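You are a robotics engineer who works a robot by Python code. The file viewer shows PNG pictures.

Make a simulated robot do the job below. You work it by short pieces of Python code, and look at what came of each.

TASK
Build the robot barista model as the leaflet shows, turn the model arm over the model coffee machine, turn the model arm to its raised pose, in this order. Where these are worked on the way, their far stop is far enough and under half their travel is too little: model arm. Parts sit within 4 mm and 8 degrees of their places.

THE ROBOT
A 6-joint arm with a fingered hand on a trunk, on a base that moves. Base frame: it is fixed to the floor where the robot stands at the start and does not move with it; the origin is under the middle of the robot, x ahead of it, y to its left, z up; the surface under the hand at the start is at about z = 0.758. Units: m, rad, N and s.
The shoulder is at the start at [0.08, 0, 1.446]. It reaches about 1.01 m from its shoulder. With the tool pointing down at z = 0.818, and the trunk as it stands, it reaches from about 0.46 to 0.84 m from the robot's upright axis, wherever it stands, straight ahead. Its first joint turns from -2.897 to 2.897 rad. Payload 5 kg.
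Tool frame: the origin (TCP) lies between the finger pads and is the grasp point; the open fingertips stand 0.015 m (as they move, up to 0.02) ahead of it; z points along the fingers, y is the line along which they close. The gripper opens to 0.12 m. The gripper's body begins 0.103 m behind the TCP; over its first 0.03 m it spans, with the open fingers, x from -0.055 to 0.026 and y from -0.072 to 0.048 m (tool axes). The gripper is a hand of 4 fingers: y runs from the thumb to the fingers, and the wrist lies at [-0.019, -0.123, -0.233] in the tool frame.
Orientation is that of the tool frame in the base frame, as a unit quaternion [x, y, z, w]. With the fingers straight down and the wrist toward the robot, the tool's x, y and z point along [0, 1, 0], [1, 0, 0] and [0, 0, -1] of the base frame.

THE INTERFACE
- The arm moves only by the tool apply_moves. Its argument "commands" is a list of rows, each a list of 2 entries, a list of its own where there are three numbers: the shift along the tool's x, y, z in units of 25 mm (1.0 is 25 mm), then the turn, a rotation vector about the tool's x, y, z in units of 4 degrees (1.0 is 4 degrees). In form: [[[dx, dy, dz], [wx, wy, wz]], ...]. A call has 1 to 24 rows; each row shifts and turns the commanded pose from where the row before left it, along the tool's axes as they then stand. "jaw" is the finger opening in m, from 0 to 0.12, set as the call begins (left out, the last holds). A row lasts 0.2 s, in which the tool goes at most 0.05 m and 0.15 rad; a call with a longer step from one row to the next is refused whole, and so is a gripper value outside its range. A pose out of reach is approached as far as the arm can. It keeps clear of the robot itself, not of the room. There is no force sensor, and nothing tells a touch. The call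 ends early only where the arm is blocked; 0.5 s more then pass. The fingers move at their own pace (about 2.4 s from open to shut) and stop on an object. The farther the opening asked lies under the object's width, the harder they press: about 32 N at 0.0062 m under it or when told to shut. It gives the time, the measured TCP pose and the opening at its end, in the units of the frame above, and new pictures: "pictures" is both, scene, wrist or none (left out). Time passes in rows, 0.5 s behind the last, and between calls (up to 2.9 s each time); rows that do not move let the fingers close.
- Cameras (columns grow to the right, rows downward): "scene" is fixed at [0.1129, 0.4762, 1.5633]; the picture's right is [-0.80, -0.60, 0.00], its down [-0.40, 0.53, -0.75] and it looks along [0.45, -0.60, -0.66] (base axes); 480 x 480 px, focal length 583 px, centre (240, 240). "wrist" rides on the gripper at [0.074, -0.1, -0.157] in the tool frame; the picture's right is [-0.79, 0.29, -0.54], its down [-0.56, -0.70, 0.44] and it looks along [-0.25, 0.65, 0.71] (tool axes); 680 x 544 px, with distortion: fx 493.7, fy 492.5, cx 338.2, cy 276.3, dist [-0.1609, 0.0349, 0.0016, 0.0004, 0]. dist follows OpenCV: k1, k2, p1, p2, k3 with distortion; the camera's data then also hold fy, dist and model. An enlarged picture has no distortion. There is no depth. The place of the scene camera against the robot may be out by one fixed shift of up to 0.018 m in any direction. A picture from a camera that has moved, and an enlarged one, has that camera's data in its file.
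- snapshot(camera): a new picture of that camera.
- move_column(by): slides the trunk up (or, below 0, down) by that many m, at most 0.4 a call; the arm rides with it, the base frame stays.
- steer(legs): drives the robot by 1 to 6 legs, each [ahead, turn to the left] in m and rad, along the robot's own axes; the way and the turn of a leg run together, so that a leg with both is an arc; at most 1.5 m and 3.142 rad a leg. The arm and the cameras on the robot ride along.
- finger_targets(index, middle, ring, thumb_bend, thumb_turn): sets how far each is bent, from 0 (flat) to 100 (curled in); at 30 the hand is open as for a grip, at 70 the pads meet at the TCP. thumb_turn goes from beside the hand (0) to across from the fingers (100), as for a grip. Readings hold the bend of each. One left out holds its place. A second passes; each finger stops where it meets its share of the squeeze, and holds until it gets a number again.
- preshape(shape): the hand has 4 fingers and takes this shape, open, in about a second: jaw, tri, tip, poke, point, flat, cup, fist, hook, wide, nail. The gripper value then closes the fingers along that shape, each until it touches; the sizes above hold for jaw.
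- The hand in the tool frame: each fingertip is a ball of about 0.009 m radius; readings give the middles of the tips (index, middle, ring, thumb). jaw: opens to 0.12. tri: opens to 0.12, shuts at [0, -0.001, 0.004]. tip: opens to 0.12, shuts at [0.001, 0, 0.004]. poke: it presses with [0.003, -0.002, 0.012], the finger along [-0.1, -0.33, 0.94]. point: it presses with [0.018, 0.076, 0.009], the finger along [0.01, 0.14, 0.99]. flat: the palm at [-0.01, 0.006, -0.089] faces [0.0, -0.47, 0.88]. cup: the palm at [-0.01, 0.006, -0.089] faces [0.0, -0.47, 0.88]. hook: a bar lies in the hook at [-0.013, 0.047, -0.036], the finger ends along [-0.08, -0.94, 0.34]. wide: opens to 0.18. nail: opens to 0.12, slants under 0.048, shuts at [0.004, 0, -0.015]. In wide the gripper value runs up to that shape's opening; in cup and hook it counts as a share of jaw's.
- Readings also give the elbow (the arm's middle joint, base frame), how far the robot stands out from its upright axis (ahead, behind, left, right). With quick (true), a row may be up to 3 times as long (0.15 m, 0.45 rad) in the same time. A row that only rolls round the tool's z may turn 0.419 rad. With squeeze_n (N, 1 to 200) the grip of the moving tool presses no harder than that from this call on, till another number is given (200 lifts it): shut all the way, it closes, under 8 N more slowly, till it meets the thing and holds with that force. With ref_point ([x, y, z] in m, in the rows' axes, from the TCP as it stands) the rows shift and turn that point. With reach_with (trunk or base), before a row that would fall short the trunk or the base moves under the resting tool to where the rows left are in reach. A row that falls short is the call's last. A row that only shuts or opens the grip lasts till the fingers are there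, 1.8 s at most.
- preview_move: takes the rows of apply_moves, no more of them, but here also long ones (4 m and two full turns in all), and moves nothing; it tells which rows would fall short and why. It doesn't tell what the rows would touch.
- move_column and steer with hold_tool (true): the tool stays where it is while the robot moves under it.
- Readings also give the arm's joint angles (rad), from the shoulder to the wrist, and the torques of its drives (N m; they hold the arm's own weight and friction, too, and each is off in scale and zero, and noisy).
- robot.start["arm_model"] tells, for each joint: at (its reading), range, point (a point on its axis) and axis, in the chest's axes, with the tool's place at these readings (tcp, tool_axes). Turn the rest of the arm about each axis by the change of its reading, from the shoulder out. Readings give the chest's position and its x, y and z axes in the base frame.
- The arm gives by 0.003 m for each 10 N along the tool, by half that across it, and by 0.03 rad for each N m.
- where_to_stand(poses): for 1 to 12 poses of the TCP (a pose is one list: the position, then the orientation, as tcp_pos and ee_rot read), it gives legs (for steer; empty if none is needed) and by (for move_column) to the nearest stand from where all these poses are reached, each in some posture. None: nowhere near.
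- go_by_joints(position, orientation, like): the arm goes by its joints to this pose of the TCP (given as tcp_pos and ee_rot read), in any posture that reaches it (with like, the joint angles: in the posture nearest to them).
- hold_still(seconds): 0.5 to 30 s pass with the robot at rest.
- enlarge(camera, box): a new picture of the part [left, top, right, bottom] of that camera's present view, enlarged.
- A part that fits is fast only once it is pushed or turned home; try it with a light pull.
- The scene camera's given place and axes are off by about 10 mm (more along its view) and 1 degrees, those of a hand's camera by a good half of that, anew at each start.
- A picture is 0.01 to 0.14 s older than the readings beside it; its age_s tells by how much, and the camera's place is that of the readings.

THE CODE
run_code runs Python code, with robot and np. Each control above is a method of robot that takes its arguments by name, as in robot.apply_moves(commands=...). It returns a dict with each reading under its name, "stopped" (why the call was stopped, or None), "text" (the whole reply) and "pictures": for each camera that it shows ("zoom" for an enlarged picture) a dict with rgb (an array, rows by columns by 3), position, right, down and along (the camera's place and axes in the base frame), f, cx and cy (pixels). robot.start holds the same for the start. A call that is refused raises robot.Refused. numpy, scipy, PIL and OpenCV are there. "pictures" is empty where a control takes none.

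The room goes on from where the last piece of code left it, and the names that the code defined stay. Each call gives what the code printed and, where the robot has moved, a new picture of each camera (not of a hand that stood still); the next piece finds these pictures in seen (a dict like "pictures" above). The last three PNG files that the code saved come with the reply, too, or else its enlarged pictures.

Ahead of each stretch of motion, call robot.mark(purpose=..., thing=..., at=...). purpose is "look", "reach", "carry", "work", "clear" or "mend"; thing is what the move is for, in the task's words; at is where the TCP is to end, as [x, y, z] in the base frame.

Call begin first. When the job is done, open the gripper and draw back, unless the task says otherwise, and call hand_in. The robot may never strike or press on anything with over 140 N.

Request:
begin()

```text
The code runs in /workdir/runs/start0.
clock: 0.0
tcp_pos: [0.4789, -0.3547, 1.1181]
ee_rot: [0.707, 0.707, 0.0, 0.0]
opening: 0.1195
shape: jaw
bend: [30.0, 30.0, 30.0, 30.0, 97.0]
fingertips: [[0.0076, 0.0676, 0.0037], [-0.0137, 0.0689, 0.0045], [-0.0352, 0.0689, -0.0003], [0.0004, -0.0691, 0.0019]]
joint angles: [0.937, 0.496, 0.0, 1.991, 0.564, -2.0, -0.571]
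joint torques: [0.52, 20.85, 0.14, 6.82, 0.59, 1.17, 0.08]
elbow: [0.2166, -0.1822, 1.1069]
trunk travel left (down, up): [-0.725, 0.115]
robot x, y, heading: [0.0013, -0.0019, -0.002]
stands out: [0.57, 0.296, 0.338, 0.431]
chest position: [0.0005, 0.0003, 1.4459]
chest axes: [[1.0, 0.0, -0.0001], [0.0, 1.0, 0.0001], [0.0001, -0.0001, 1.0]]
at 0 s; pictures: scene, wrist
```

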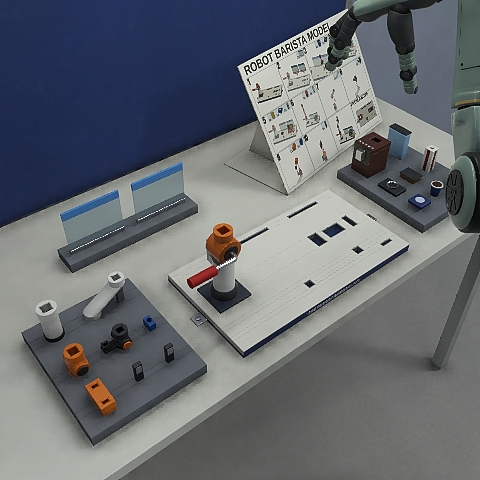

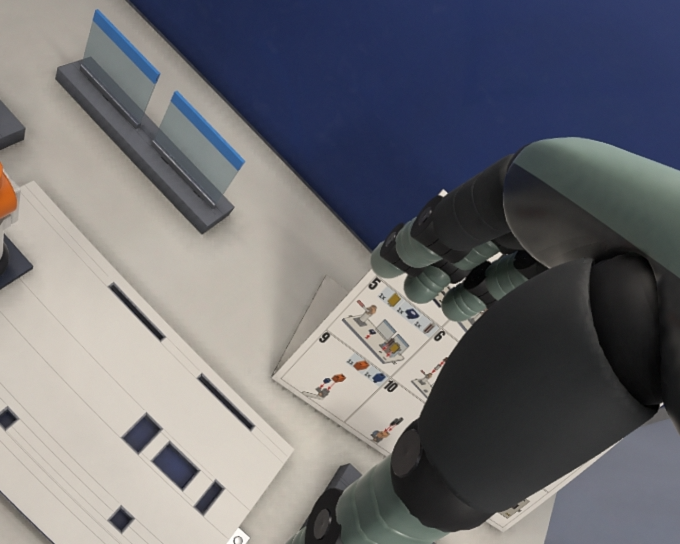

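```python
import numpy as np, cv2, json
from PIL import Image
print({k:v for k,v in robot.start.items() if k not in ('pictures',)})
for k,p in robot.start['pictures'].items():
    print(k,{a:b for a,b in p.items() if a!='rgb'})
r=robot.enlarge(camera='scene',box=[230,0,400,200])
print({a:b for a,b in r['pictures']['zoom'].items() if a!='rgb'}, r['pictures']['zoom']['rgb'].shape)
Image.fromarray(r['pictures']['zoom']['rgb']).save('a.png')
r=robot.enlarge(camera='scene',box=[10,260,220,450])
Image.fromarray(r['pictures']['zoom']['rgb']).save('b.png')
r=robot.enlarge(camera='scene',box=[330,110,460,240])
Image.fromarray(r['pictures']['zoom']['rgb']).save('c.png')
```

```text
{'stopped': None, 'text': 'clock: 0.0\ntcp_pos: [0.4789, -0.3547, 1.1181]\nee_rot: [0.707, 0.707, 0.0, 0.0]\nopening: 0.1195\nshape: jaw\nbend: [30.0, 30.0, 30.0, 30.0, 97.0]\nfingertips: [[0.0076, 0.0676, 0.0037], [-0.0137, 0.0689, 0.0045], [-0.0352, 0.0689, -0.0003], [0.0004, -0.0691, 0.0019]]\njoint angles: [0.937, 0.496, 0.0, 1.991, 0.564, -2.0, -0.571]\njoint torques: [0.52, 20.85, 0.14, 6.82, 0.59, 1.17, 0.08]\nelbow: [0.2166, -0.1822, 1.1069]\ntrunk travel left (down, up): [-0.725, 0.115]\nrobot x, y, heading: [0.0013, -0.0019, -0.002]\nstands out: [0.57, 0.296, 0.338, 0.431]\nchest position: [0.0005, 0.0003, 1.4459]\nchest axes: [[1.0, 0.0, -0.0001], [0.0, 1.0, 0.0001], [0.0001, -0.0001, 1.0]]', 'clock': 0.0, 'tcp_pos': [0.4789, -0.3547, 1.1181], 'ee_rot': [0.707, 0.707, 0.0, 0.0], 'opening': 0.1195, 'shape': 'jaw', 'bend': [30.0, 30.0, 30.0, 30.0, 97.0], 'fingertips': [[0.0076, 0.0676, 0.0037], [-0.0137, 0.0689, 0.0045], [-0.0352, 0.0689, -0.0003], [0.0004, -0.0691, 0.0019]], 'joint angles': [0.937, 0.496, 0.0, 1.991, 0.564, -2.0, -0.571], 'joint torques': [0.52, 20.85, 0.14, 6.82, 0.59, 1.17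, 0.08], 'elbow': [0.2166, -0.1822, 1.1069], 'trunk travel left (down, up)': [-0.725, 0.115], 'robot x, y, heading': [0.0013, -0.0019, -0.002], 'stands out': [0.57, 0.296, 0.338, 0.431], 'chest position': [0.0005, 0.0003, 1.4459], 'chest axes': [[1.0, 0.0, -0.0001], [0.0, 1.0, 0.0001], [0.0001, -0.0001, 1.0]], 'arm_model': {'at': [0.93794, 0.49498, 0.0, 1.99229, 0.56304, -2.00085, -0.57037], 'range': [[-2.86234, 2.86234], [-1.15192, 2.16421], [0.0, 0.0], [0.03491, 2.56563], [-2.86234, 2.86234], [-2.00713, 2.00713], [-3.00197, 3.00197]], 'point': [[0.0799, 0.0002, 0.1051], [0.0799, 0.0002, 0.0001], [0.1142, -0.0466, -0.1074], [0.2144, -0.1833, -0.3398], [0.2717, -0.2614, -0.277], [0.3549, -0.3748, -0.0936], [0.397, -0.3748, -0.1495]], 'axis': [[0.0001, -0.0001, -1.0], [-0.8064, -0.5914, 0.0], [0.0, 0.0, 0.0], [-0.8064, -0.5914, 0.0], [0.3599, -0.4907, 0.7935], [-0.4314, -0.8417, -0.3248], [0.6019, -0.0003, -0.7986]], 'slides': [False, False, False, False, False, False, False], 'tcp': [0.4779, -0.3554, -0.3266], 'tool_axes': [[0.0002, 1.0, -0.0002], [1.0, -0.0002, 0.0001], [0.0001, -0.0002, -1.0]]}}
scene {'position': array([0.1129, 0.4762, 1.5633]), 'right': array([-0.8001, -0.5999,  0.    ]), 'down': array([-0.3973,  0.5298, -0.7493]), 'along': array([ 0.4495, -0.5995, -0.6622]), 'f': 582.6, 'cx': 240.0, 'cy': 240.0, 'age_s': 0.104}
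wrist {'position': array([ 0.3773, -0.2811,  1.2746]), 'right': array([ 0.2876, -0.7901,  0.5414]), 'down': array([-0.7008, -0.5589, -0.4433]), 'along': array([ 0.6528, -0.252 , -0.7144]), 'f': 493.7, 'cx': 338.2, 'cy': 276.3, 'fy': 492.5, 'dist': array([-0.1609,  0.0349,  0.0016,  0.0004,  0.    ]), 'model': 'radial', 'age_s': 0.118}
{'position': array([0.1129, 0.4762, 1.5633]), 'right': array([-0.8001, -0.5999,  0.    ]), 'down': array([-0.3973,  0.5298, -0.7493]), 'along': array([ 0.4495, -0.5995, -0.6622]), 'f': 1398.3, 'cx': 60.0, 'cy': 576.0, 'age_s': 0.104} (480, 480, 3)
at 0 s; pictures: a.png, b.png, c.png
```

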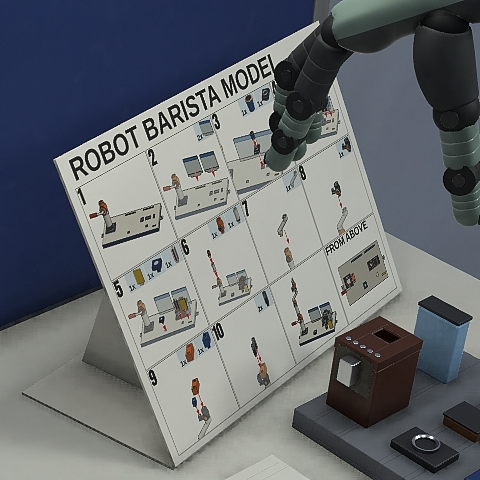

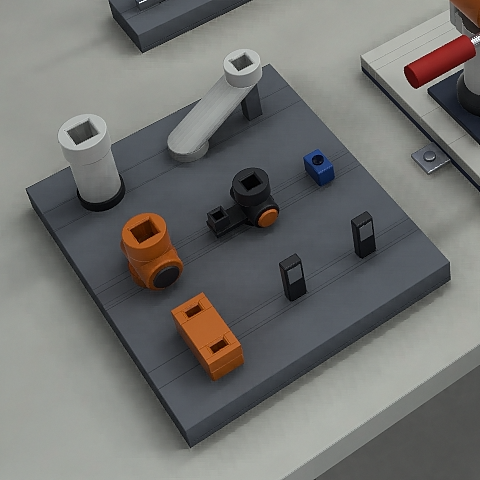

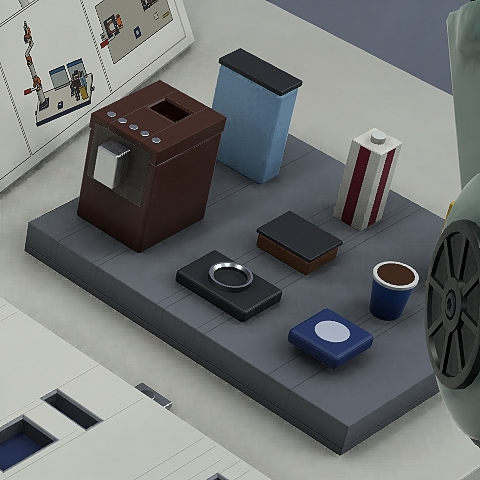

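```python
def zoom(cam,box,name=None):
    r=robot.enlarge(camera=cam,box=list(box))
    p=r['pictures']['zoom']
    if name: Image.fromarray(p['rgb']).save(name)
    return p
def mosaic(cam,box,step=80,scale=6):
    l,t,r_,b=box
    out=np.zeros(((b-t)*scale,(r_-l)*scale,3),np.uint8)
    for y in range(t,b,step):
        for x in range(l,r_,step):
            p=zoom(cam,[x,y,x+step,y+step])
            im=p['rgb']
            if im.shape[0]!=step*scale: im=cv2.resize(im,(step*scale,step*scale))
            out[(y-t)*scale:(y-t+step)*scale,(x-l)*scale:(x-l+step)*scale]=im
    return out
M0=mosaic('scene',[0,0,480,480])
Image.fromarray(M0).save('M0.png')
# leaflet corners from a.png (scale 2.4, origin 230-15=215?,0)
p=zoom('scene',[230,0,400,200]); print(p['cx'],p['cy'],p['f'])
Image.fromarray(M0[0:1250,1380:2400]).save('a.png')
```

```text
60.0 576.0 1398.3
at 0 s; pictures: a.png
```

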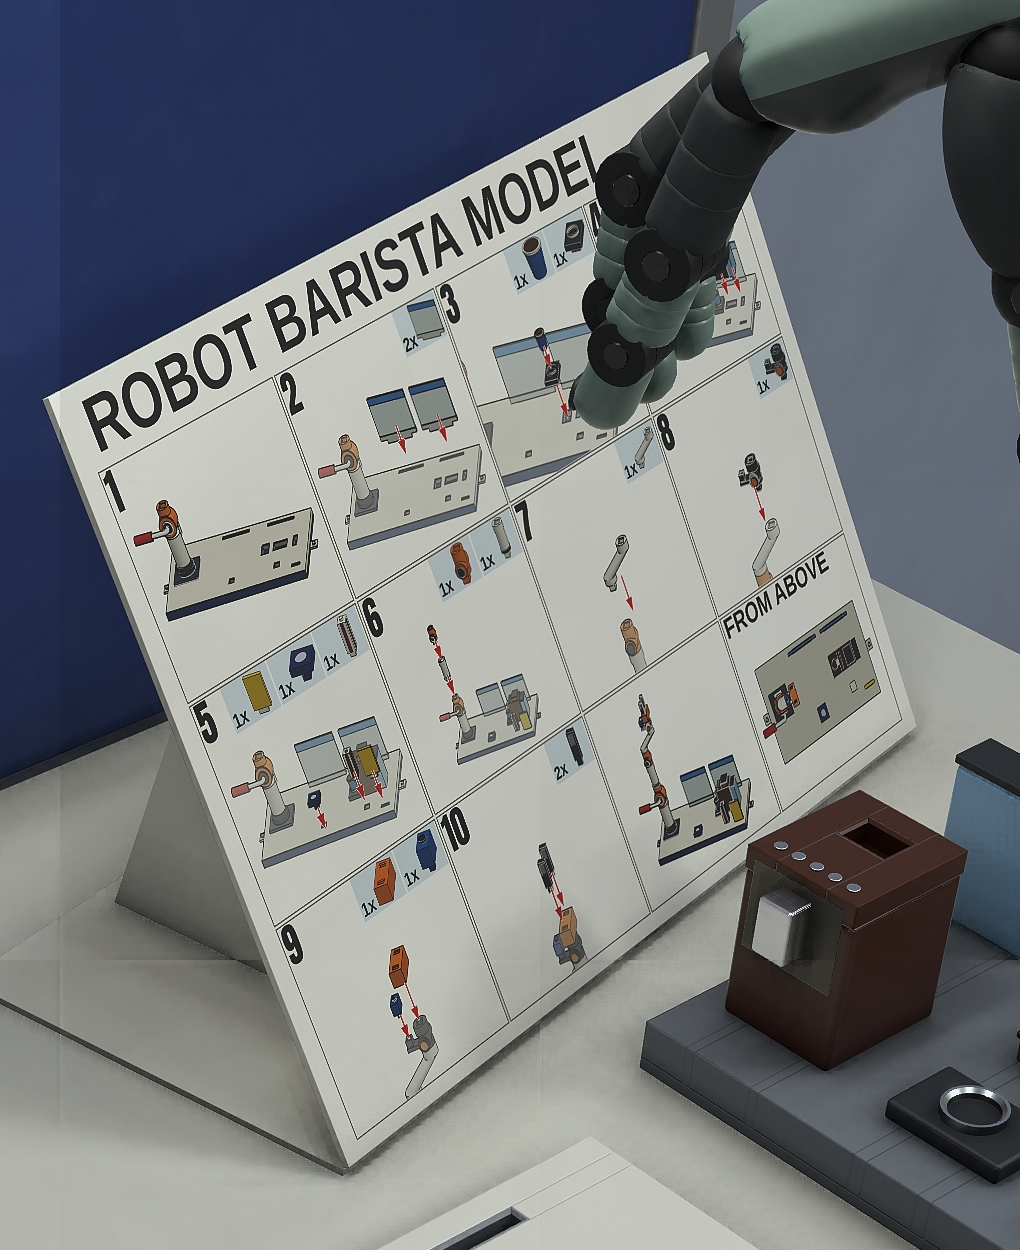

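```python
src=np.float32([[50,398],[708,52],[915,725],[350,1165]])+np.float32([1380,0])
W,H=2000,1600
Hm=cv2.getPerspectiveTransform(src,np.float32([[0,0],[W,0],[W,H],[0,H]]))
L=cv2.warpPerspective(M0,Hm,(W,H),flags=cv2.INTER_CUBIC)
Image.fromarray(L).save('a.png')
Image.fromarray(M0[1050:2250,900:2550]).save('b.png')
Image.fromarray(M0[900:2750,50:1350]).save('c.png')
```

```text
at 0 s; pictures: a.png, b.png, c.png
```

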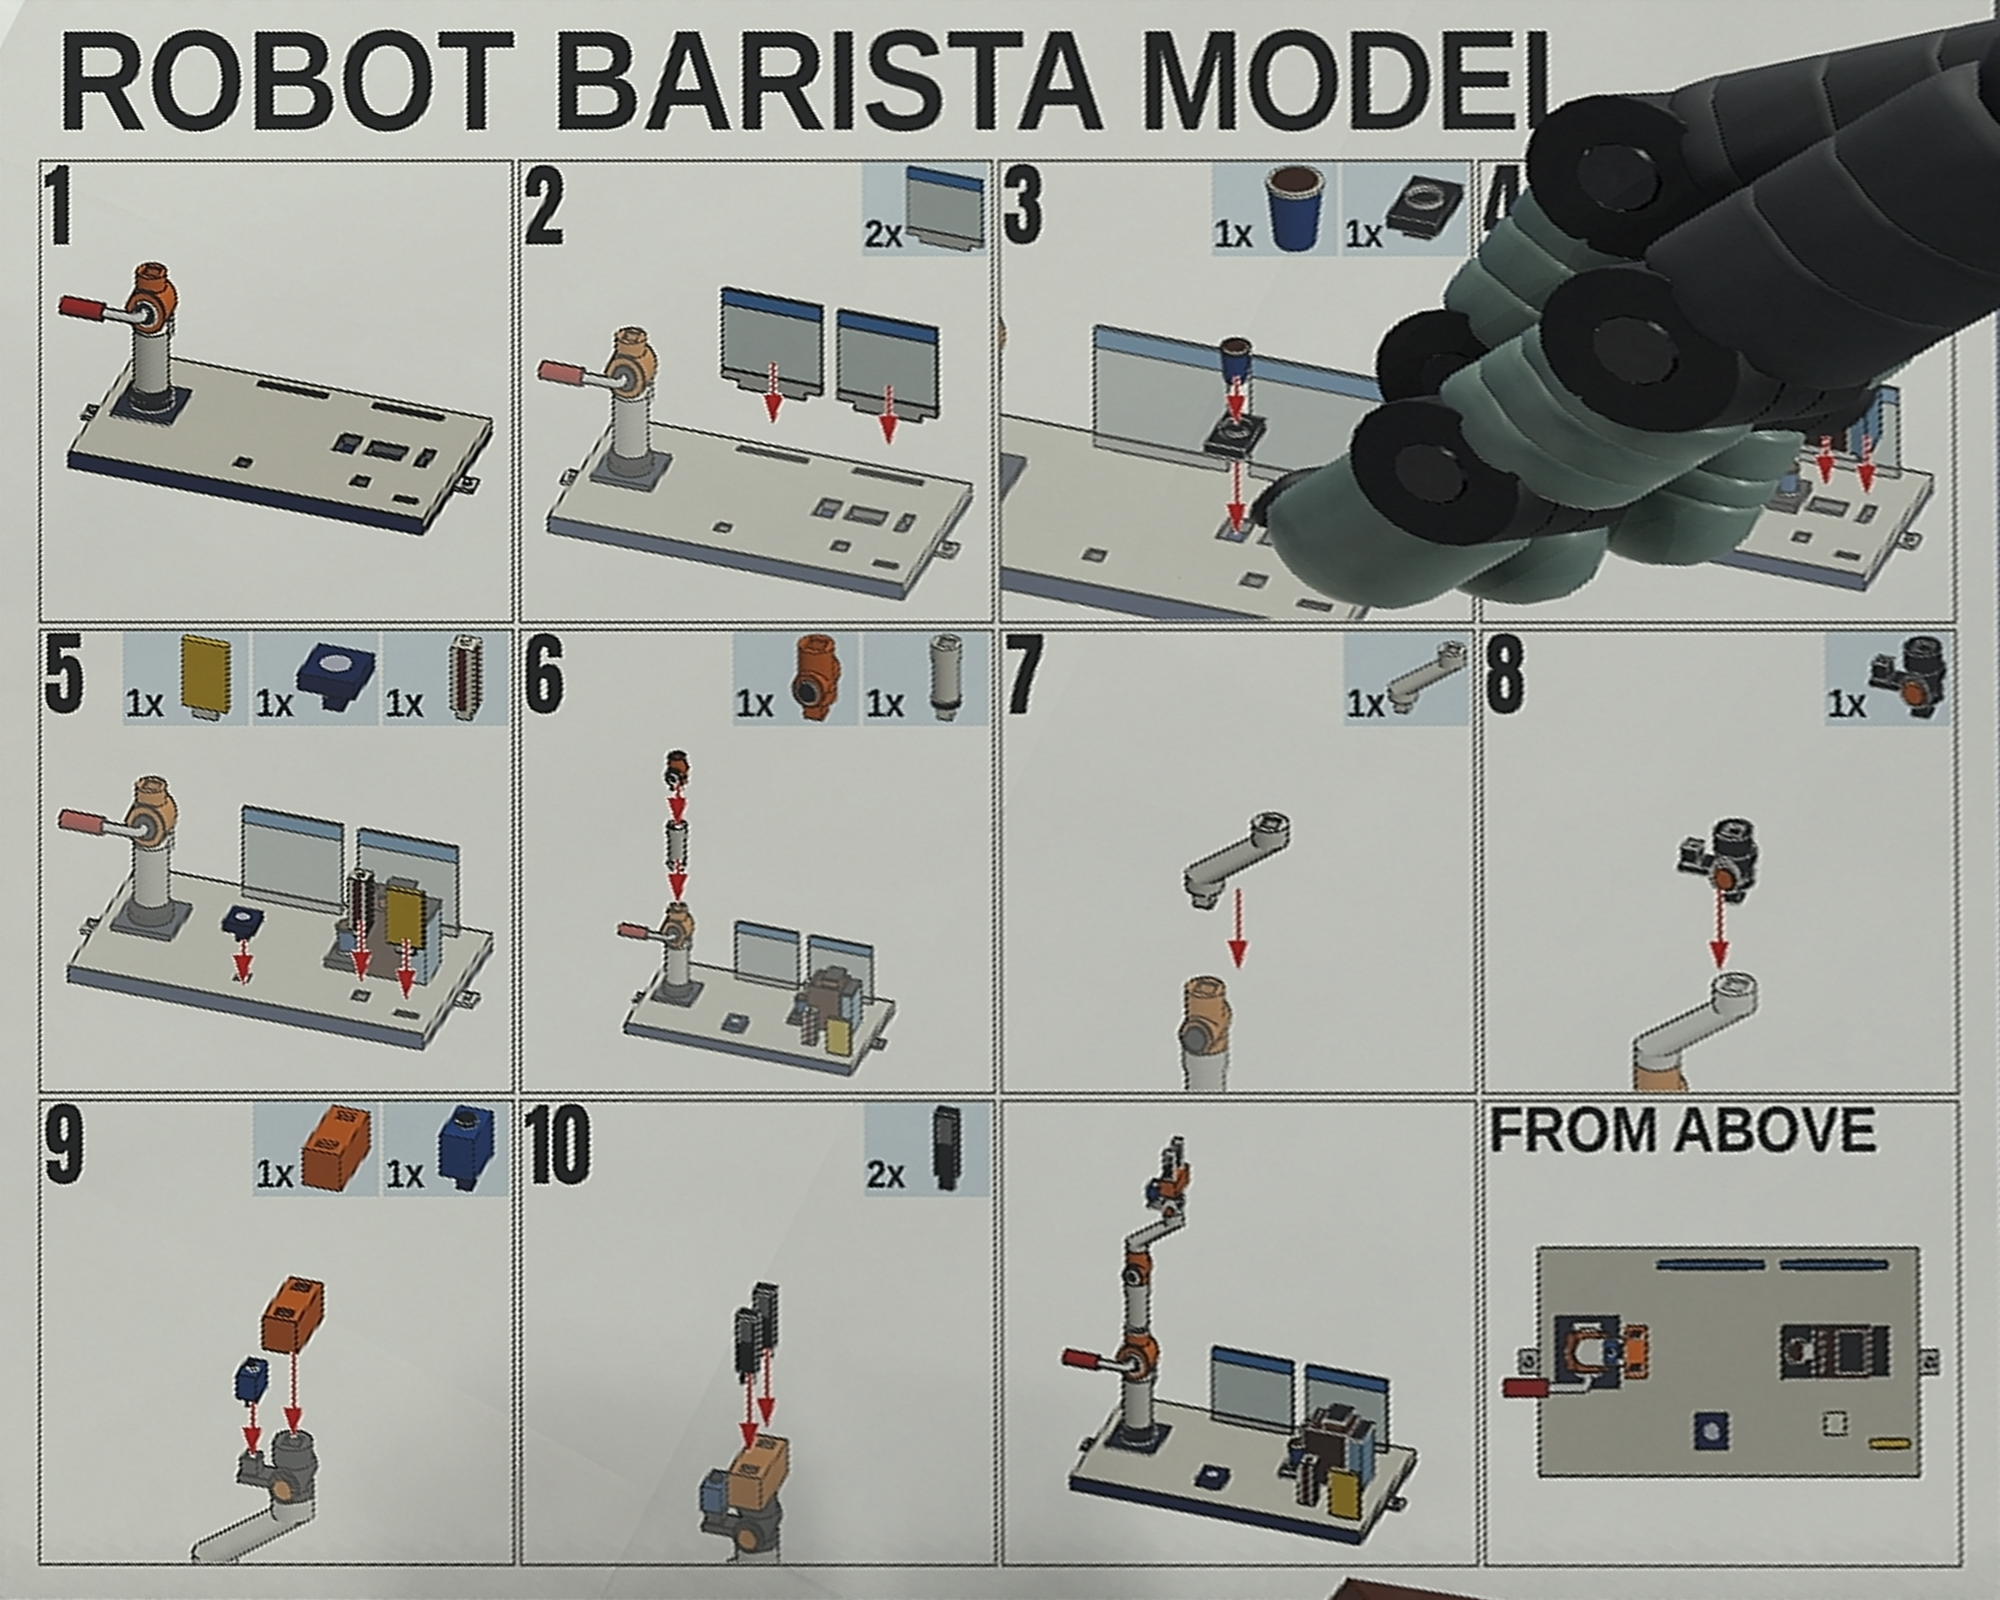

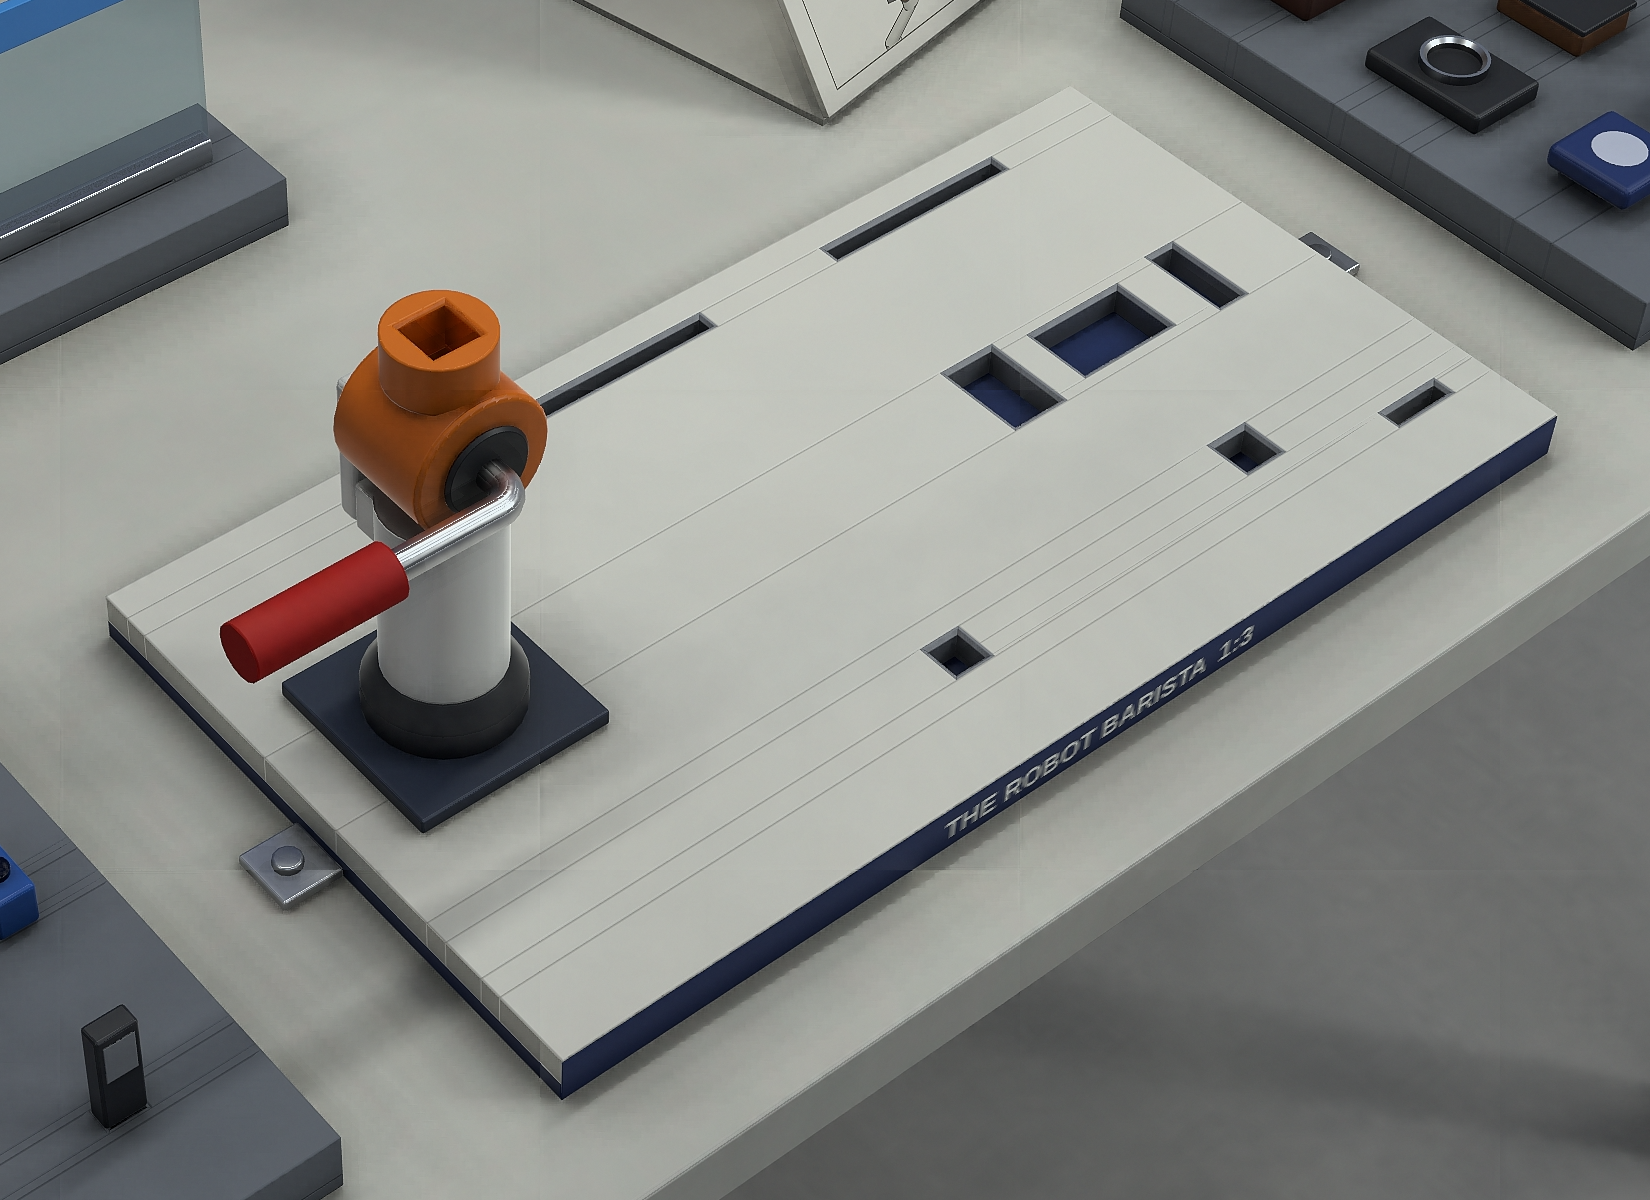

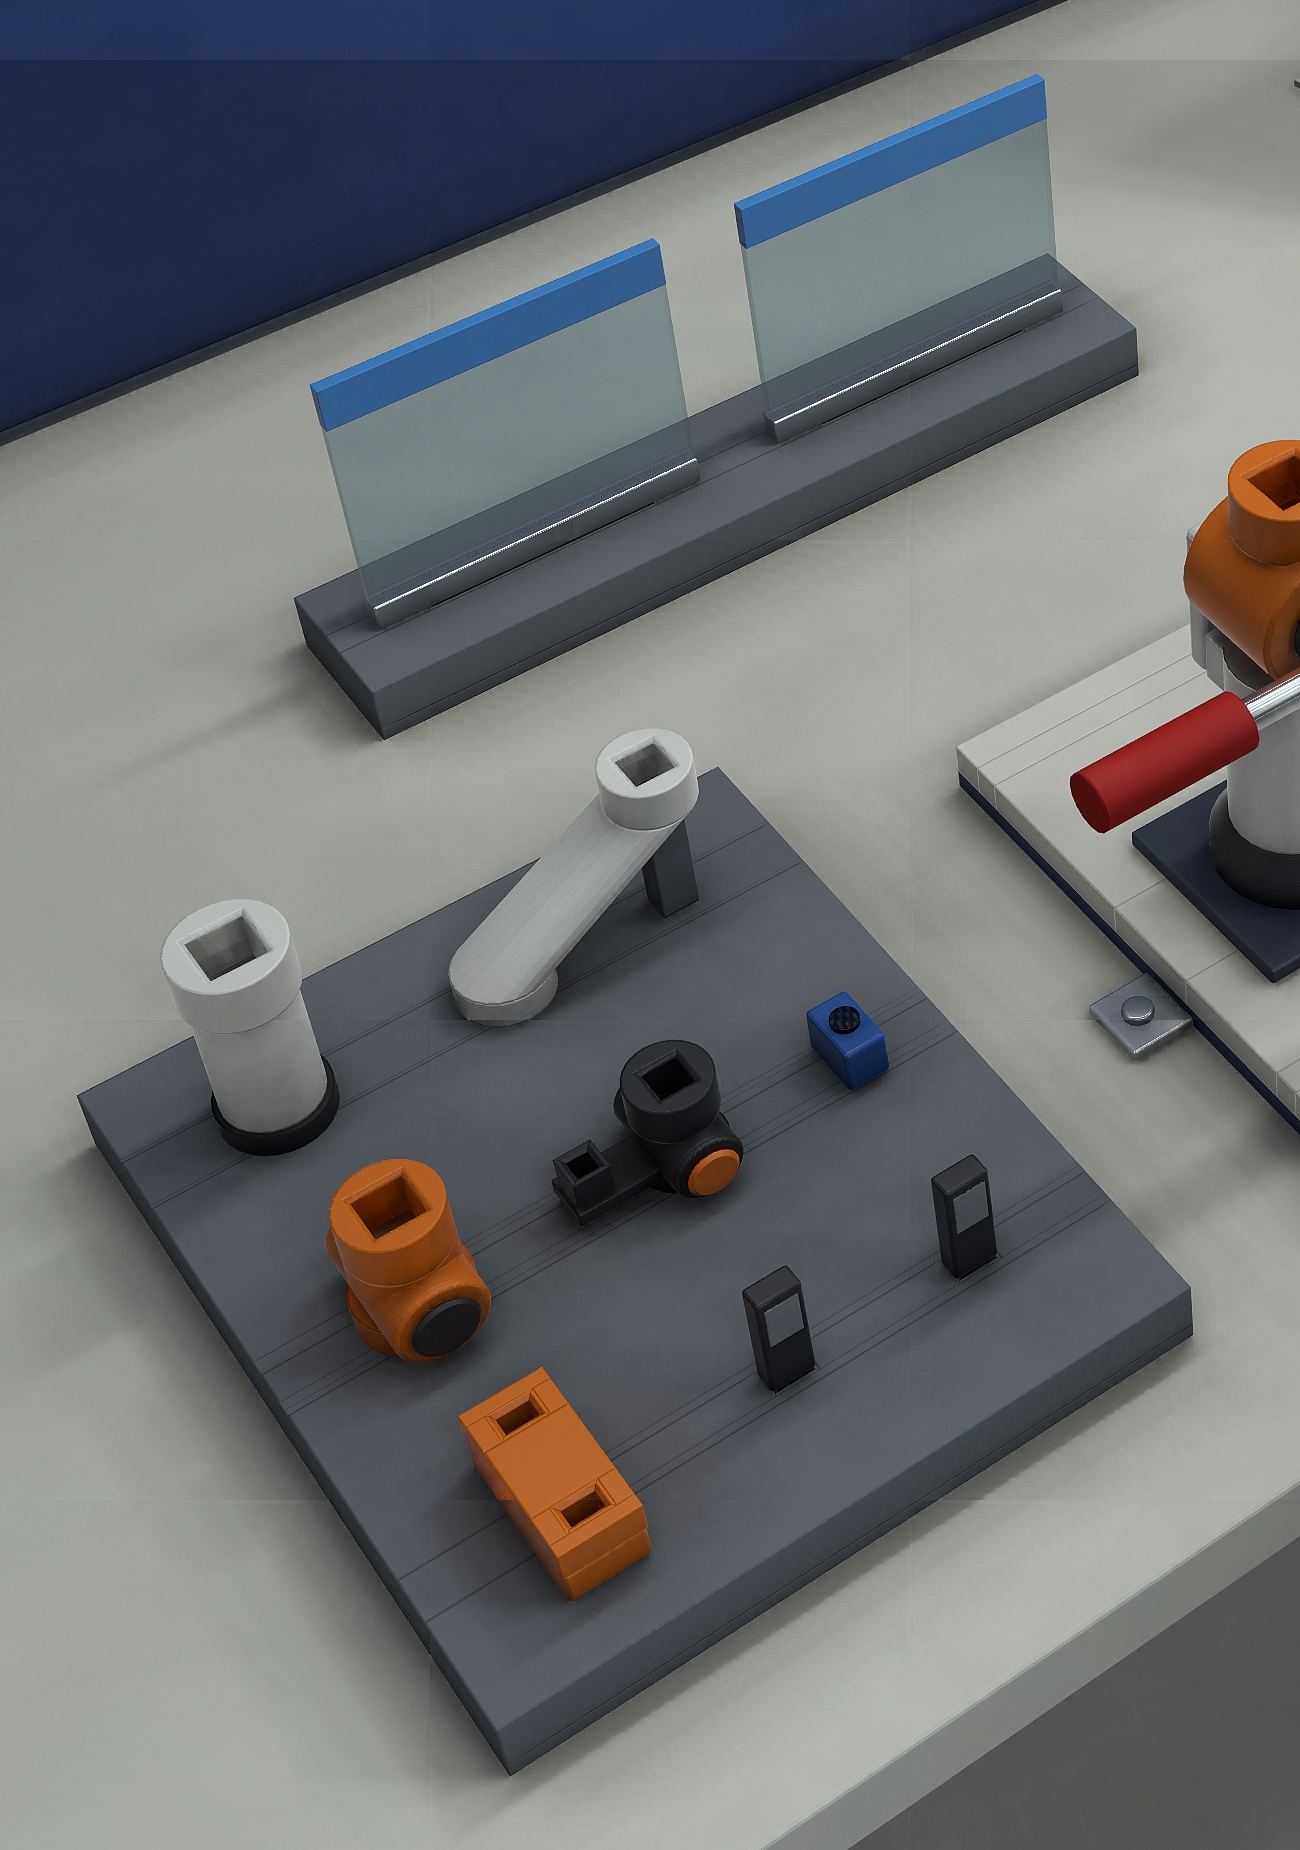

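```python
Image.fromarray(M0[650:1500,1950:2880]).resize((1395,1275)).save('a.png')
p=zoom('wrist',[0,0,680,544],'b.png'); print({a:b for a,b in p.items() if a!='rgb'},p['rgb'].shape)
p=zoom('wrist',[0,260,340,544],'c.png'); print({a:b for a,b in p.items() if a!='rgb'},p['rgb'].shape)
```

```text
{'position': array([ 0.3773, -0.2811,  1.2746]), 'right': array([ 0.2876, -0.7901,  0.5414]), 'down': array([-0.7008, -0.5589, -0.4433]), 'along': array([ 0.6528, -0.252 , -0.7144]), 'f': 428.2, 'cx': 338.4, 'cy': 279.0, 'age_s': 0.118} (545, 680, 3)
{'position': array([ 0.3773, -0.2811,  1.2746]), 'right': array([ 0.2876, -0.7901,  0.5414]), 'down': array([-0.7008, -0.5589, -0.4433]), 'along': array([ 0.6528, -0.252 , -0.7144]), 'f': 831.6, 'cx': 663.8, 'cy': 30.7, 'age_s': 0.118} (545, 680, 3)
at 0 s; pictures: a.png, b.png, c.png
```

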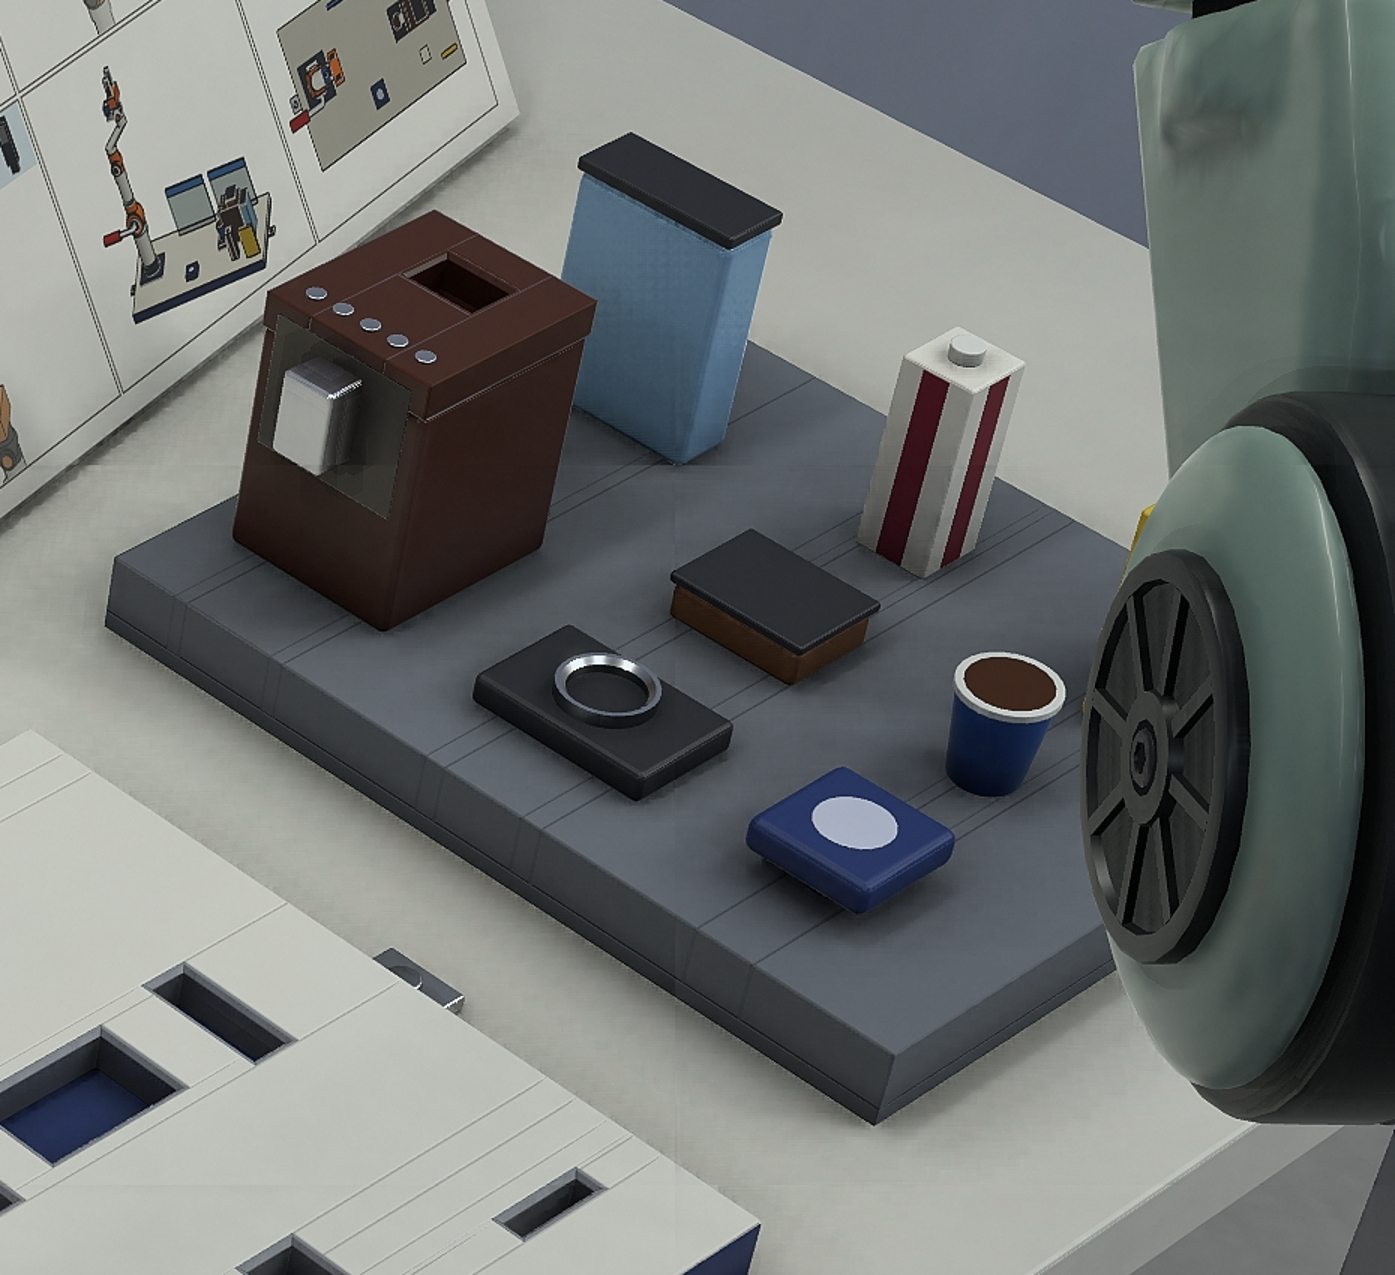

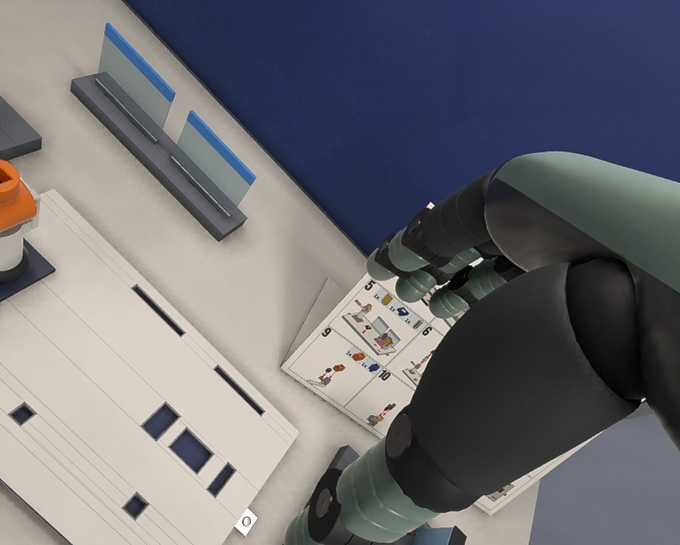

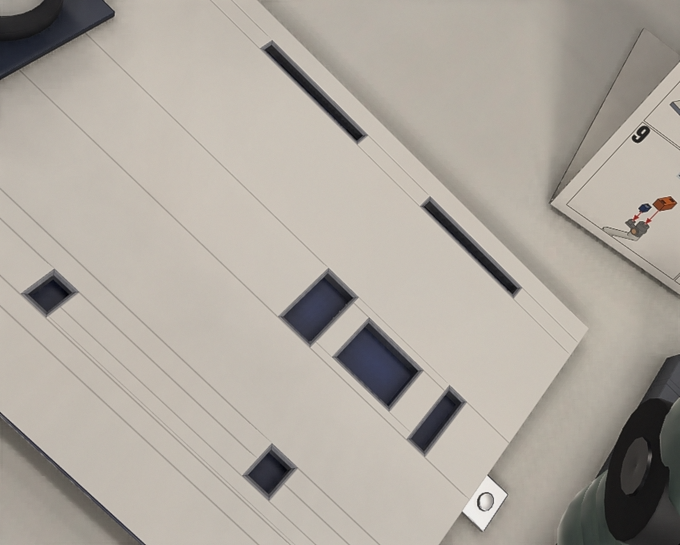

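```python
from scipy.spatial.transform import Rotation as Rot
from scipy.optimize import least_squares
from scipy import ndimage as ndi
np.set_printoptions(precision=4,suppress=True,linewidth=160)
class Cam:
    def __init__(s,p,R,f,cx,cy,img=None): s.p=np.array(p,float); s.R=np.array(R,float); s.f=f; s.cx=cx; s.cy=cy; s.img=img
    def proj(s,X):
        d=(np.asarray(X,float)-s.p)@s.R
        return np.stack([s.cx+s.f*d[...,0]/d[...,2],s.cy+s.f*d[...,1]/d[...,2]],-1)
    def ray(s,uv):
        d=s.R@np.array([(uv[0]-s.cx)/s.f,(uv[1]-s.cy)/s.f,1.]); return d/np.linalg.norm(d)
    def onz(s,uv,z):
        d=s.ray(uv); return s.p+d*(z-s.p[2])/d[2]
    def onplane(s,uv,P,n):
        d=s.ray(uv); return s.p+d*np.dot(np.array(P)-s.p,n)/np.dot(d,n)
def orth(R):
    u,_,v=np.linalg.svd(R); return u@v
def camof(p): return Cam(p['position'],orth(np.stack([p['right'],p['down'],p['along']],1)),p['f'],p['cx'],p['cy'],p['rgb'])
ps=robot.start['pictures']['scene']
S0=camof(ps); S0.f=582.62*6; S0.cx=1440; S0.cy=1440; S0.img=M0
ob=np.array([900,1050]); oc=np.array([50,900])
def hgt(cam,bot,top,z):
    B=cam.onz(bot,z); d=cam.ray(top)
    t=np.dot((B-cam.p)[:2],d[:2])/np.dot(d[:2],d[:2]); T=cam.p+t*d
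    return B,T
for b,t in [((562,1099),(562,1061)),((1548,452),(1557,417)),((110,636),(107,598))]:
    print('plate',*hgt(S0,ob+b,ob+t,0.758))
for b,t in [((511,1776),(498,1728)),((1193,1334),(1190,1286)),((384,740),(374,692)),((1138,375),(1136,327))]:
    print('tray',*hgt(S0,oc+b,oc+t,0.758))
oa=lambda u,v: np.array([1950+u/1.5,650+v/1.5])
for b,t in [((876,1124),(894,1053)),((106,627),(115,557))]:
    print('trayR',*hgt(S0,oa(*b),oa(*t),0.758))
P=[S0.onz(ob+u,0.774) for u in [(107,598),(1073,87),(1557,417),(562,1061)]]
print(np.array(P)); print([np.linalg.norm(P[i]-P[i-1]) for i in range(4)])
```

```text
plate [ 0.4728 -0.0142  0.758 ] [ 0.4729 -0.0142  0.7753]
plate [ 0.3653 -0.4335  0.758 ] [ 0.3654 -0.4335  0.774 ]
plate [ 0.6986 -0.074   0.758 ] [ 0.6983 -0.0743  0.7752]
tray [0.5561 0.2492 0.758 ] [0.5558 0.2487 0.7803]
tray [0.5041 0.0453 0.758 ] [0.5041 0.0453 0.7798]
tray [0.8633 0.0233 0.758 ] [0.8629 0.0226 0.7795]
tray [ 0.7885 -0.2705  0.758 ] [ 0.7883 -0.2708  0.7803]
trayR [ 0.364  -0.5015  0.758 ] [ 0.3643 -0.5014  0.7797]
trayR [ 0.6091 -0.5684  0.758 ] [ 0.6092 -0.5683  0.7803]
[[ 0.6991 -0.0751  0.774 ]
 [ 0.5912 -0.4976  0.774 ]
 [ 0.3654 -0.4336  0.774 ]
 [ 0.4735 -0.015   0.774 ]]
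[np.float64(0.2335503069893577), np.float64(0.43609437110061394), np.float64(0.23476360112239772), np.float64(0.43232063544370664)]
at 0 s; pictures: none, as the robot has not moved
```

```python
def gray(img): return img.astype(np.float32)
def edge_pts(img,a,b,rad=5,n=None,trim=0.08,sig=1.0,pol=0,minstr=2.0):
    a=np.array(a,float); b=np.array(b,float); Lg=np.linalg.norm(b-a); t=(b-a)/Lg; nn=np.array([-t[1],t[0]])
    if n is None: n=int(np.clip(Lg/12,3,30))
    ss=np.linspace(trim,1-trim,n)*Lg; o=np.arange(-rad-3,rad+3.01,0.25); w=min(6,Lg*(1-2*trim)/n/2); al=np.linspace(-w,w,7)
    out=[]
    for s in ss:
        P=a+t*(s+al[:,None,None])+nn*o[None,:,None]
        if P.min()<1 or P[...,0].max()>img.shape[1]-2 or P[...,1].max()>img.shape[0]-2: continue
        pr=np.stack([ndi.map_coordinates(img[...,c],[P[...,1]-.5,P[...,0]-.5],order=1,output=np.float32).mean(0) for c in range(3)],1)
        g=ndi.gaussian_filter1d(pr,sig*4,axis=0,order=1)*4
        m=np.linalg.norm(g,axis=1)/1.73 if pol==0 else pol*g.mean(1)
        m[np.abs(o)>rad]=0; k=m.argmax()
        if m[k]<minstr or abs(o[k])>rad-0.3: continue
        d=(m[k-1]-m[k+1])/(2*(m[k-1]-2*m[k]+m[k+1])-1e-9)
        out.append(a+t*s+nn*(o[k]+0.25*d))
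    return np.array(out).reshape(-1,2)
def fitline(P):
    keep=np.ones(len(P),bool)
    for _ in range(4):
        c=P[keep].mean(0); t=np.linalg.svd(P[keep]-c)[2][0]; nn=np.array([-t[1],t[0]]); r=(P-c)@nn
        keep=np.abs(r)<max(0.5,2.0*np.median(np.abs(r))*1.48)
    return c,t,keep,r[keep].std()
lines=[('u',ob+(545,371),ob+(1073,87)),('u',ob+(107,598),ob+(335,478)),('u',ob+(562,1061),ob+(1557,417)),('v',ob+(1073,87),ob+(1557,417)),('v',ob+(107,598),ob+(562,1061)),
('u',oc+(511,1776),oc+(1193,1334)),('v',oc+(718,767),oc+(1190,1286)),('v',oc+(78,1096),oc+(498,1728)),('u',oc+(384,740),oc+(1138,375)),('u',oc+(310,385),oc+(653,239)),('u',oc+(735,204),oc+(1038,74)),
('v',oa(106,627),oa(876,1124)),('v',oa(665,0),oa(1140,245)),('u',oc+(850,1850),oc+(1300,1540)),('u',oc+(0,447),oc+(1065,0)),('v',oa(750,340),oa(880,412))]
LL=[]
for k,a,b in lines:
    P=edge_pts(M0,a,b,rad=6); c,t,keep,sd=fitline(P); print(k,len(P),keep.sum(),round(sd,2)); LL.append((k,P[keep]))
def RM(psi): return np.array([[np.sin(psi),np.cos(psi),0],[-np.cos(psi),np.sin(psi),0],[0,0,1]])
def res(x):
    R=Rot.from_rotvec([x[0],x[1],0]).as_matrix()@S0.R; Mx=RM(x[2]); out=[]
    for k,P in LL:
        d=Mx[:,0 if k=='u' else 1]; vp=R.T@d; vp=np.array([S0.f*vp[0]+S0.cx*vp[2],S0.f*vp[1]+S0.cy*vp[2],vp[2]])
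        c=np.append(P.mean(0),1); l=np.cross(vp,c); l/=np.linalg.norm(l[:2]); out.append(P@l[:2]+l[2])
    return out
s=least_squares(lambda x:np.concatenate(res(x)),[0,0,-0.25],loss='soft_l1',f_scale=0.4)
print(np.degrees(s.x),[round(float(r.std()),2) for r in res(s.x)])
print(np.degrees(np.sqrt(np.diag(np.linalg.inv(s.jac.T@s.jac)))*0.3))
```

```text
u 30 30 0.08
u 21 21 0.04
u 30 30 0.05
v 30 30 0.06
v 30 29 0.23
u 30 30 0.05
v 30 30 0.03
v 30 27 0.18
u 30 30 0.05
u 30 30 0.04
u 27 27 0.03
v 30 30 0.04
v 29 29 0.07
u 30 30 0.02
u 30 30 0.03
v 8 8 0.03
[  0.4318   0.816  -14.4967] [0.08, 0.05, 0.05, 0.06, 0.23, 0.05, 0.04, 0.18, 0.05, 0.04, 0.03, 0.04, 0.07, 0.05, 0.03, 0.03]
[0.0122 0.0226 0.0113]
at 0 s; pictures: none, as the robot has not moved
```

```python
Rc=Rot.from_rotvec([s.x[0],s.x[1],0]).as_matrix()@S0.R; psi0=s.x[2]
S1=Cam(S0.p,Rc,S0.f,1440,1440,M0)
O=S1.onz(ob+(562,1099),0.758)   # plate near-left bottom corner = model origin (z=0 on table)
SM=Cam(RM(psi0).T@(S0.p-O),RM(psi0).T@Rc,S0.f,1440,1440,M0)
print(O,SM.p)
def H(b,t,z=0,cam=None):
    B,T=hgt(cam or SM,b,t,z); return np.round(B*1000,1),np.round(T*1000,1)
def Z(uv,z,cam=None): return np.round((cam or SM).onz(uv,z/1000)*1000,1)
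for b,t in [((562,1099),(562,1061)),((1548,452),(1557,417)),((110,636),(107,598))]: print('plate',*H(ob+b,ob+t))
for b,t in [((511,1776),(498,1728)),((1193,1334),(1190,1286)),((384,740),(374,692)),((1138,375),(1136,327))]: print('tray',*H(oc+b,oc+t))
for b,t in [((876,1124),(894,1053)),((106,627),(115,557))]: print('trayR',*H(oa(*b),oa(*t)))
print('plate',[Z(ob+u,17) for u in [(107,598),(1073,87),(1557,417),(562,1061)]])
for n,pts in dict(slotR=[(820,250),(993,157),(1009,168),(837,261)],slotL=[(702,313),(718,325)],drip=[(941,374),(992,345),(1067,400),(1016,430)],mach=[(1028,335),(1118,284),(1176,325),(1085,377)],tank=[(1145,257),(1174,241),(1246,293),(1217,310)],milk=[(1207,447),(1246,423),(1285,451),(1247,474)],menu=[(1378,413),(1436,379),(1454,393),(1397,427)],pad=[(920,650),(958,626),(995,655),(957,680)]).items():
    print(n,[Z(ob+u,17)[:2] for u in pts])
print('trayL',[Z(oc+u,22) for u in [(78,1096),(718,767),(1190,1286),(498,1728)]])
print('rack',[Z(oc+u,22) for u in [(294,598),(1048,254),(1136,327),(374,692)]])
print('pane1',*H(oc+(380,627),oc+(316,392),.022),*H(oc+(699,482),oc+(659,245),.022))
print('pane2',*H(oc+(778,442),oc+(741,210),.022),*H(oc+(1063,312),oc+(1044,80),.022))
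print('mach',*H(oa(385,630),oa(430,388),.022),Z(oa(233,537),22),Z(oa(543,546),22))
print('tank',*H(oa(678,464),oa(730,247),.022),Z(oa(725,442),22))
print('milk',*H(oa(923,578),oa(968,393),.022),Z(oa(858,542),22),Z(oa(975,549),22))
print('hopper',*H(oa(793,684),oa(798,652),.022),Z(oa(671,615),22),Z(oa(863,643),22))
print('drip',*H(oa(637,800),oa(640,778),.022),Z(oa(473,698),22),Z(oa(730,745),22))
print('grip',*H(oc+(572,1599),oc+(557,1552),.022),Z(oc+(651,1551),22))
print('fing',*H(oc+(775,1392),oc+(757,1305),.022),Z(oc+(815,1370),22),*H(oc+(958,1278),oc+(945,1190),.022))
print('cam',*H(oc+(855,1089),oc+(845,1055),.022),Z(oc+(888,1070),22))
```

```text
[ 0.4576 -0.0029  0.758 ] [-0.3776 -0.4536  0.8053]
plate [-0. -0.  0.] [-0.1  0.1 17.4]
plate [426.6  -0.    0. ] [426.5   0.2  16. ]
plate [ -0.4 227.9   0. ] [ -0.1 227.7  17.2]
tray [-272.8   15.     0. ] [-272.3   14.8   22.7]
tray [-64.8  15.2   0. ] [-64.9  15.3  22.1]
tray [-134.2  359.4   -0. ] [-133.4  359.2   21.4]
tray [163.  359.4   0. ] [163.2 359.3  22.2]
trayR [491.4  15.2   0. ] [491.2  15.7  21.6]
trayR [490.5 262.3   0. ] [490.3 262.5  22. ]
plate [array([  0. , 227.9,  17. ]), array([427.2, 227.8,  17. ]), array([425.5,  -0.4,  17. ]), array([ 0.1,  0.4, 17. ])]
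slotR [array([290.2, 215.8]), array([374.6, 216.1]), array([374.7, 207.9]), array([290.9, 207.7])]
slotL [array([235.8, 215.9]), array([236. , 207.7])]
drip [array([278.8, 142.2]), array([302.6, 142.2]), array([302.9, 106.7]), array([279.2, 106.7])]
mach [array([315.9, 138.3]), array([359.4, 138.2]), array([359.4, 110.7]), array([315.9, 111.1])]
tank [array([377.3, 142.6]), array([391.7, 142.4]), array([390.8, 107.4]), array([376.3, 107.4])]
milk [array([322.9,  61.7]), array([341.7,  61.8]), array([341.7,  44.5]), array([323.8,  44.7])]
menu [array([380. ,  37.9]), array([408.3,  37.1]), array([407.6,  28.7]), array([379.7,  29.4])]
pad [array([185.3,  53.2]), array([201.7,  53.3]), array([202.1,  37.2]), array([185.5,  36.9])]
trayL [array([-272.9,  262.3,   22. ]), array([-65.1, 262.5,  22. ]), array([-64.9,  15.3,  22. ]), array([-272.2,   15.2,   22. ])]
rack [array([-134.2,  414.3,   22. ]), array([162.8, 413.9,  22. ]), array([163.3, 359.5,  22. ]), array([-133.6,  358.5,   22. ])]
pane1 [-118.5  384.6   22. ] [-119.3  384.8  121.1] [ -1.5 382.7  22. ] [ -1.6 382.8 122.7]
pane2 [ 30.3 384.1  22. ] [ 29.5 384.5 121.2] [147.8 382.6  22. ] [147.1 383.  122.4]
mach [521.3 198.4  22. ] [521.1 198.6  94.3] [520.7 250.   22. ] [580.6 198.   22. ]
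tank [637.  200.7  22. ] [637.2 200.3  88.3] [654.7 199.7  22. ]
milk [646.4 128.7  22. ] [645.8 129.8  77.8] [646. 149.  22.] [667.3 128.4  22. ]
hopper [584.4 120.2  22. ] [584.  120.9  31.7] [583.1 158.   22. ] [611.9 120.4  22. ]
drip [517.3 113.6  22. ] [517.1 114.   28.6] [517.1 165.6  22. ] [552.3 113.8  22. ]
grip [-241.2   35.1   22. ] [-241.6   35.2   43.8] [-219.    34.7   22. ]
fing [-169.9   55.8   22. ] [-170.2   55.9   60.6] [-158.1   55.1   22. ] [-112.4   56.3   22. ] [-112.8   56.5   60.8]
cam [-99.6 128.5  22. ] [-100.8  129.1   37.4] [-88.5 128.5  22. ]
at 0 s; pictures: none, as the robot has not moved
```

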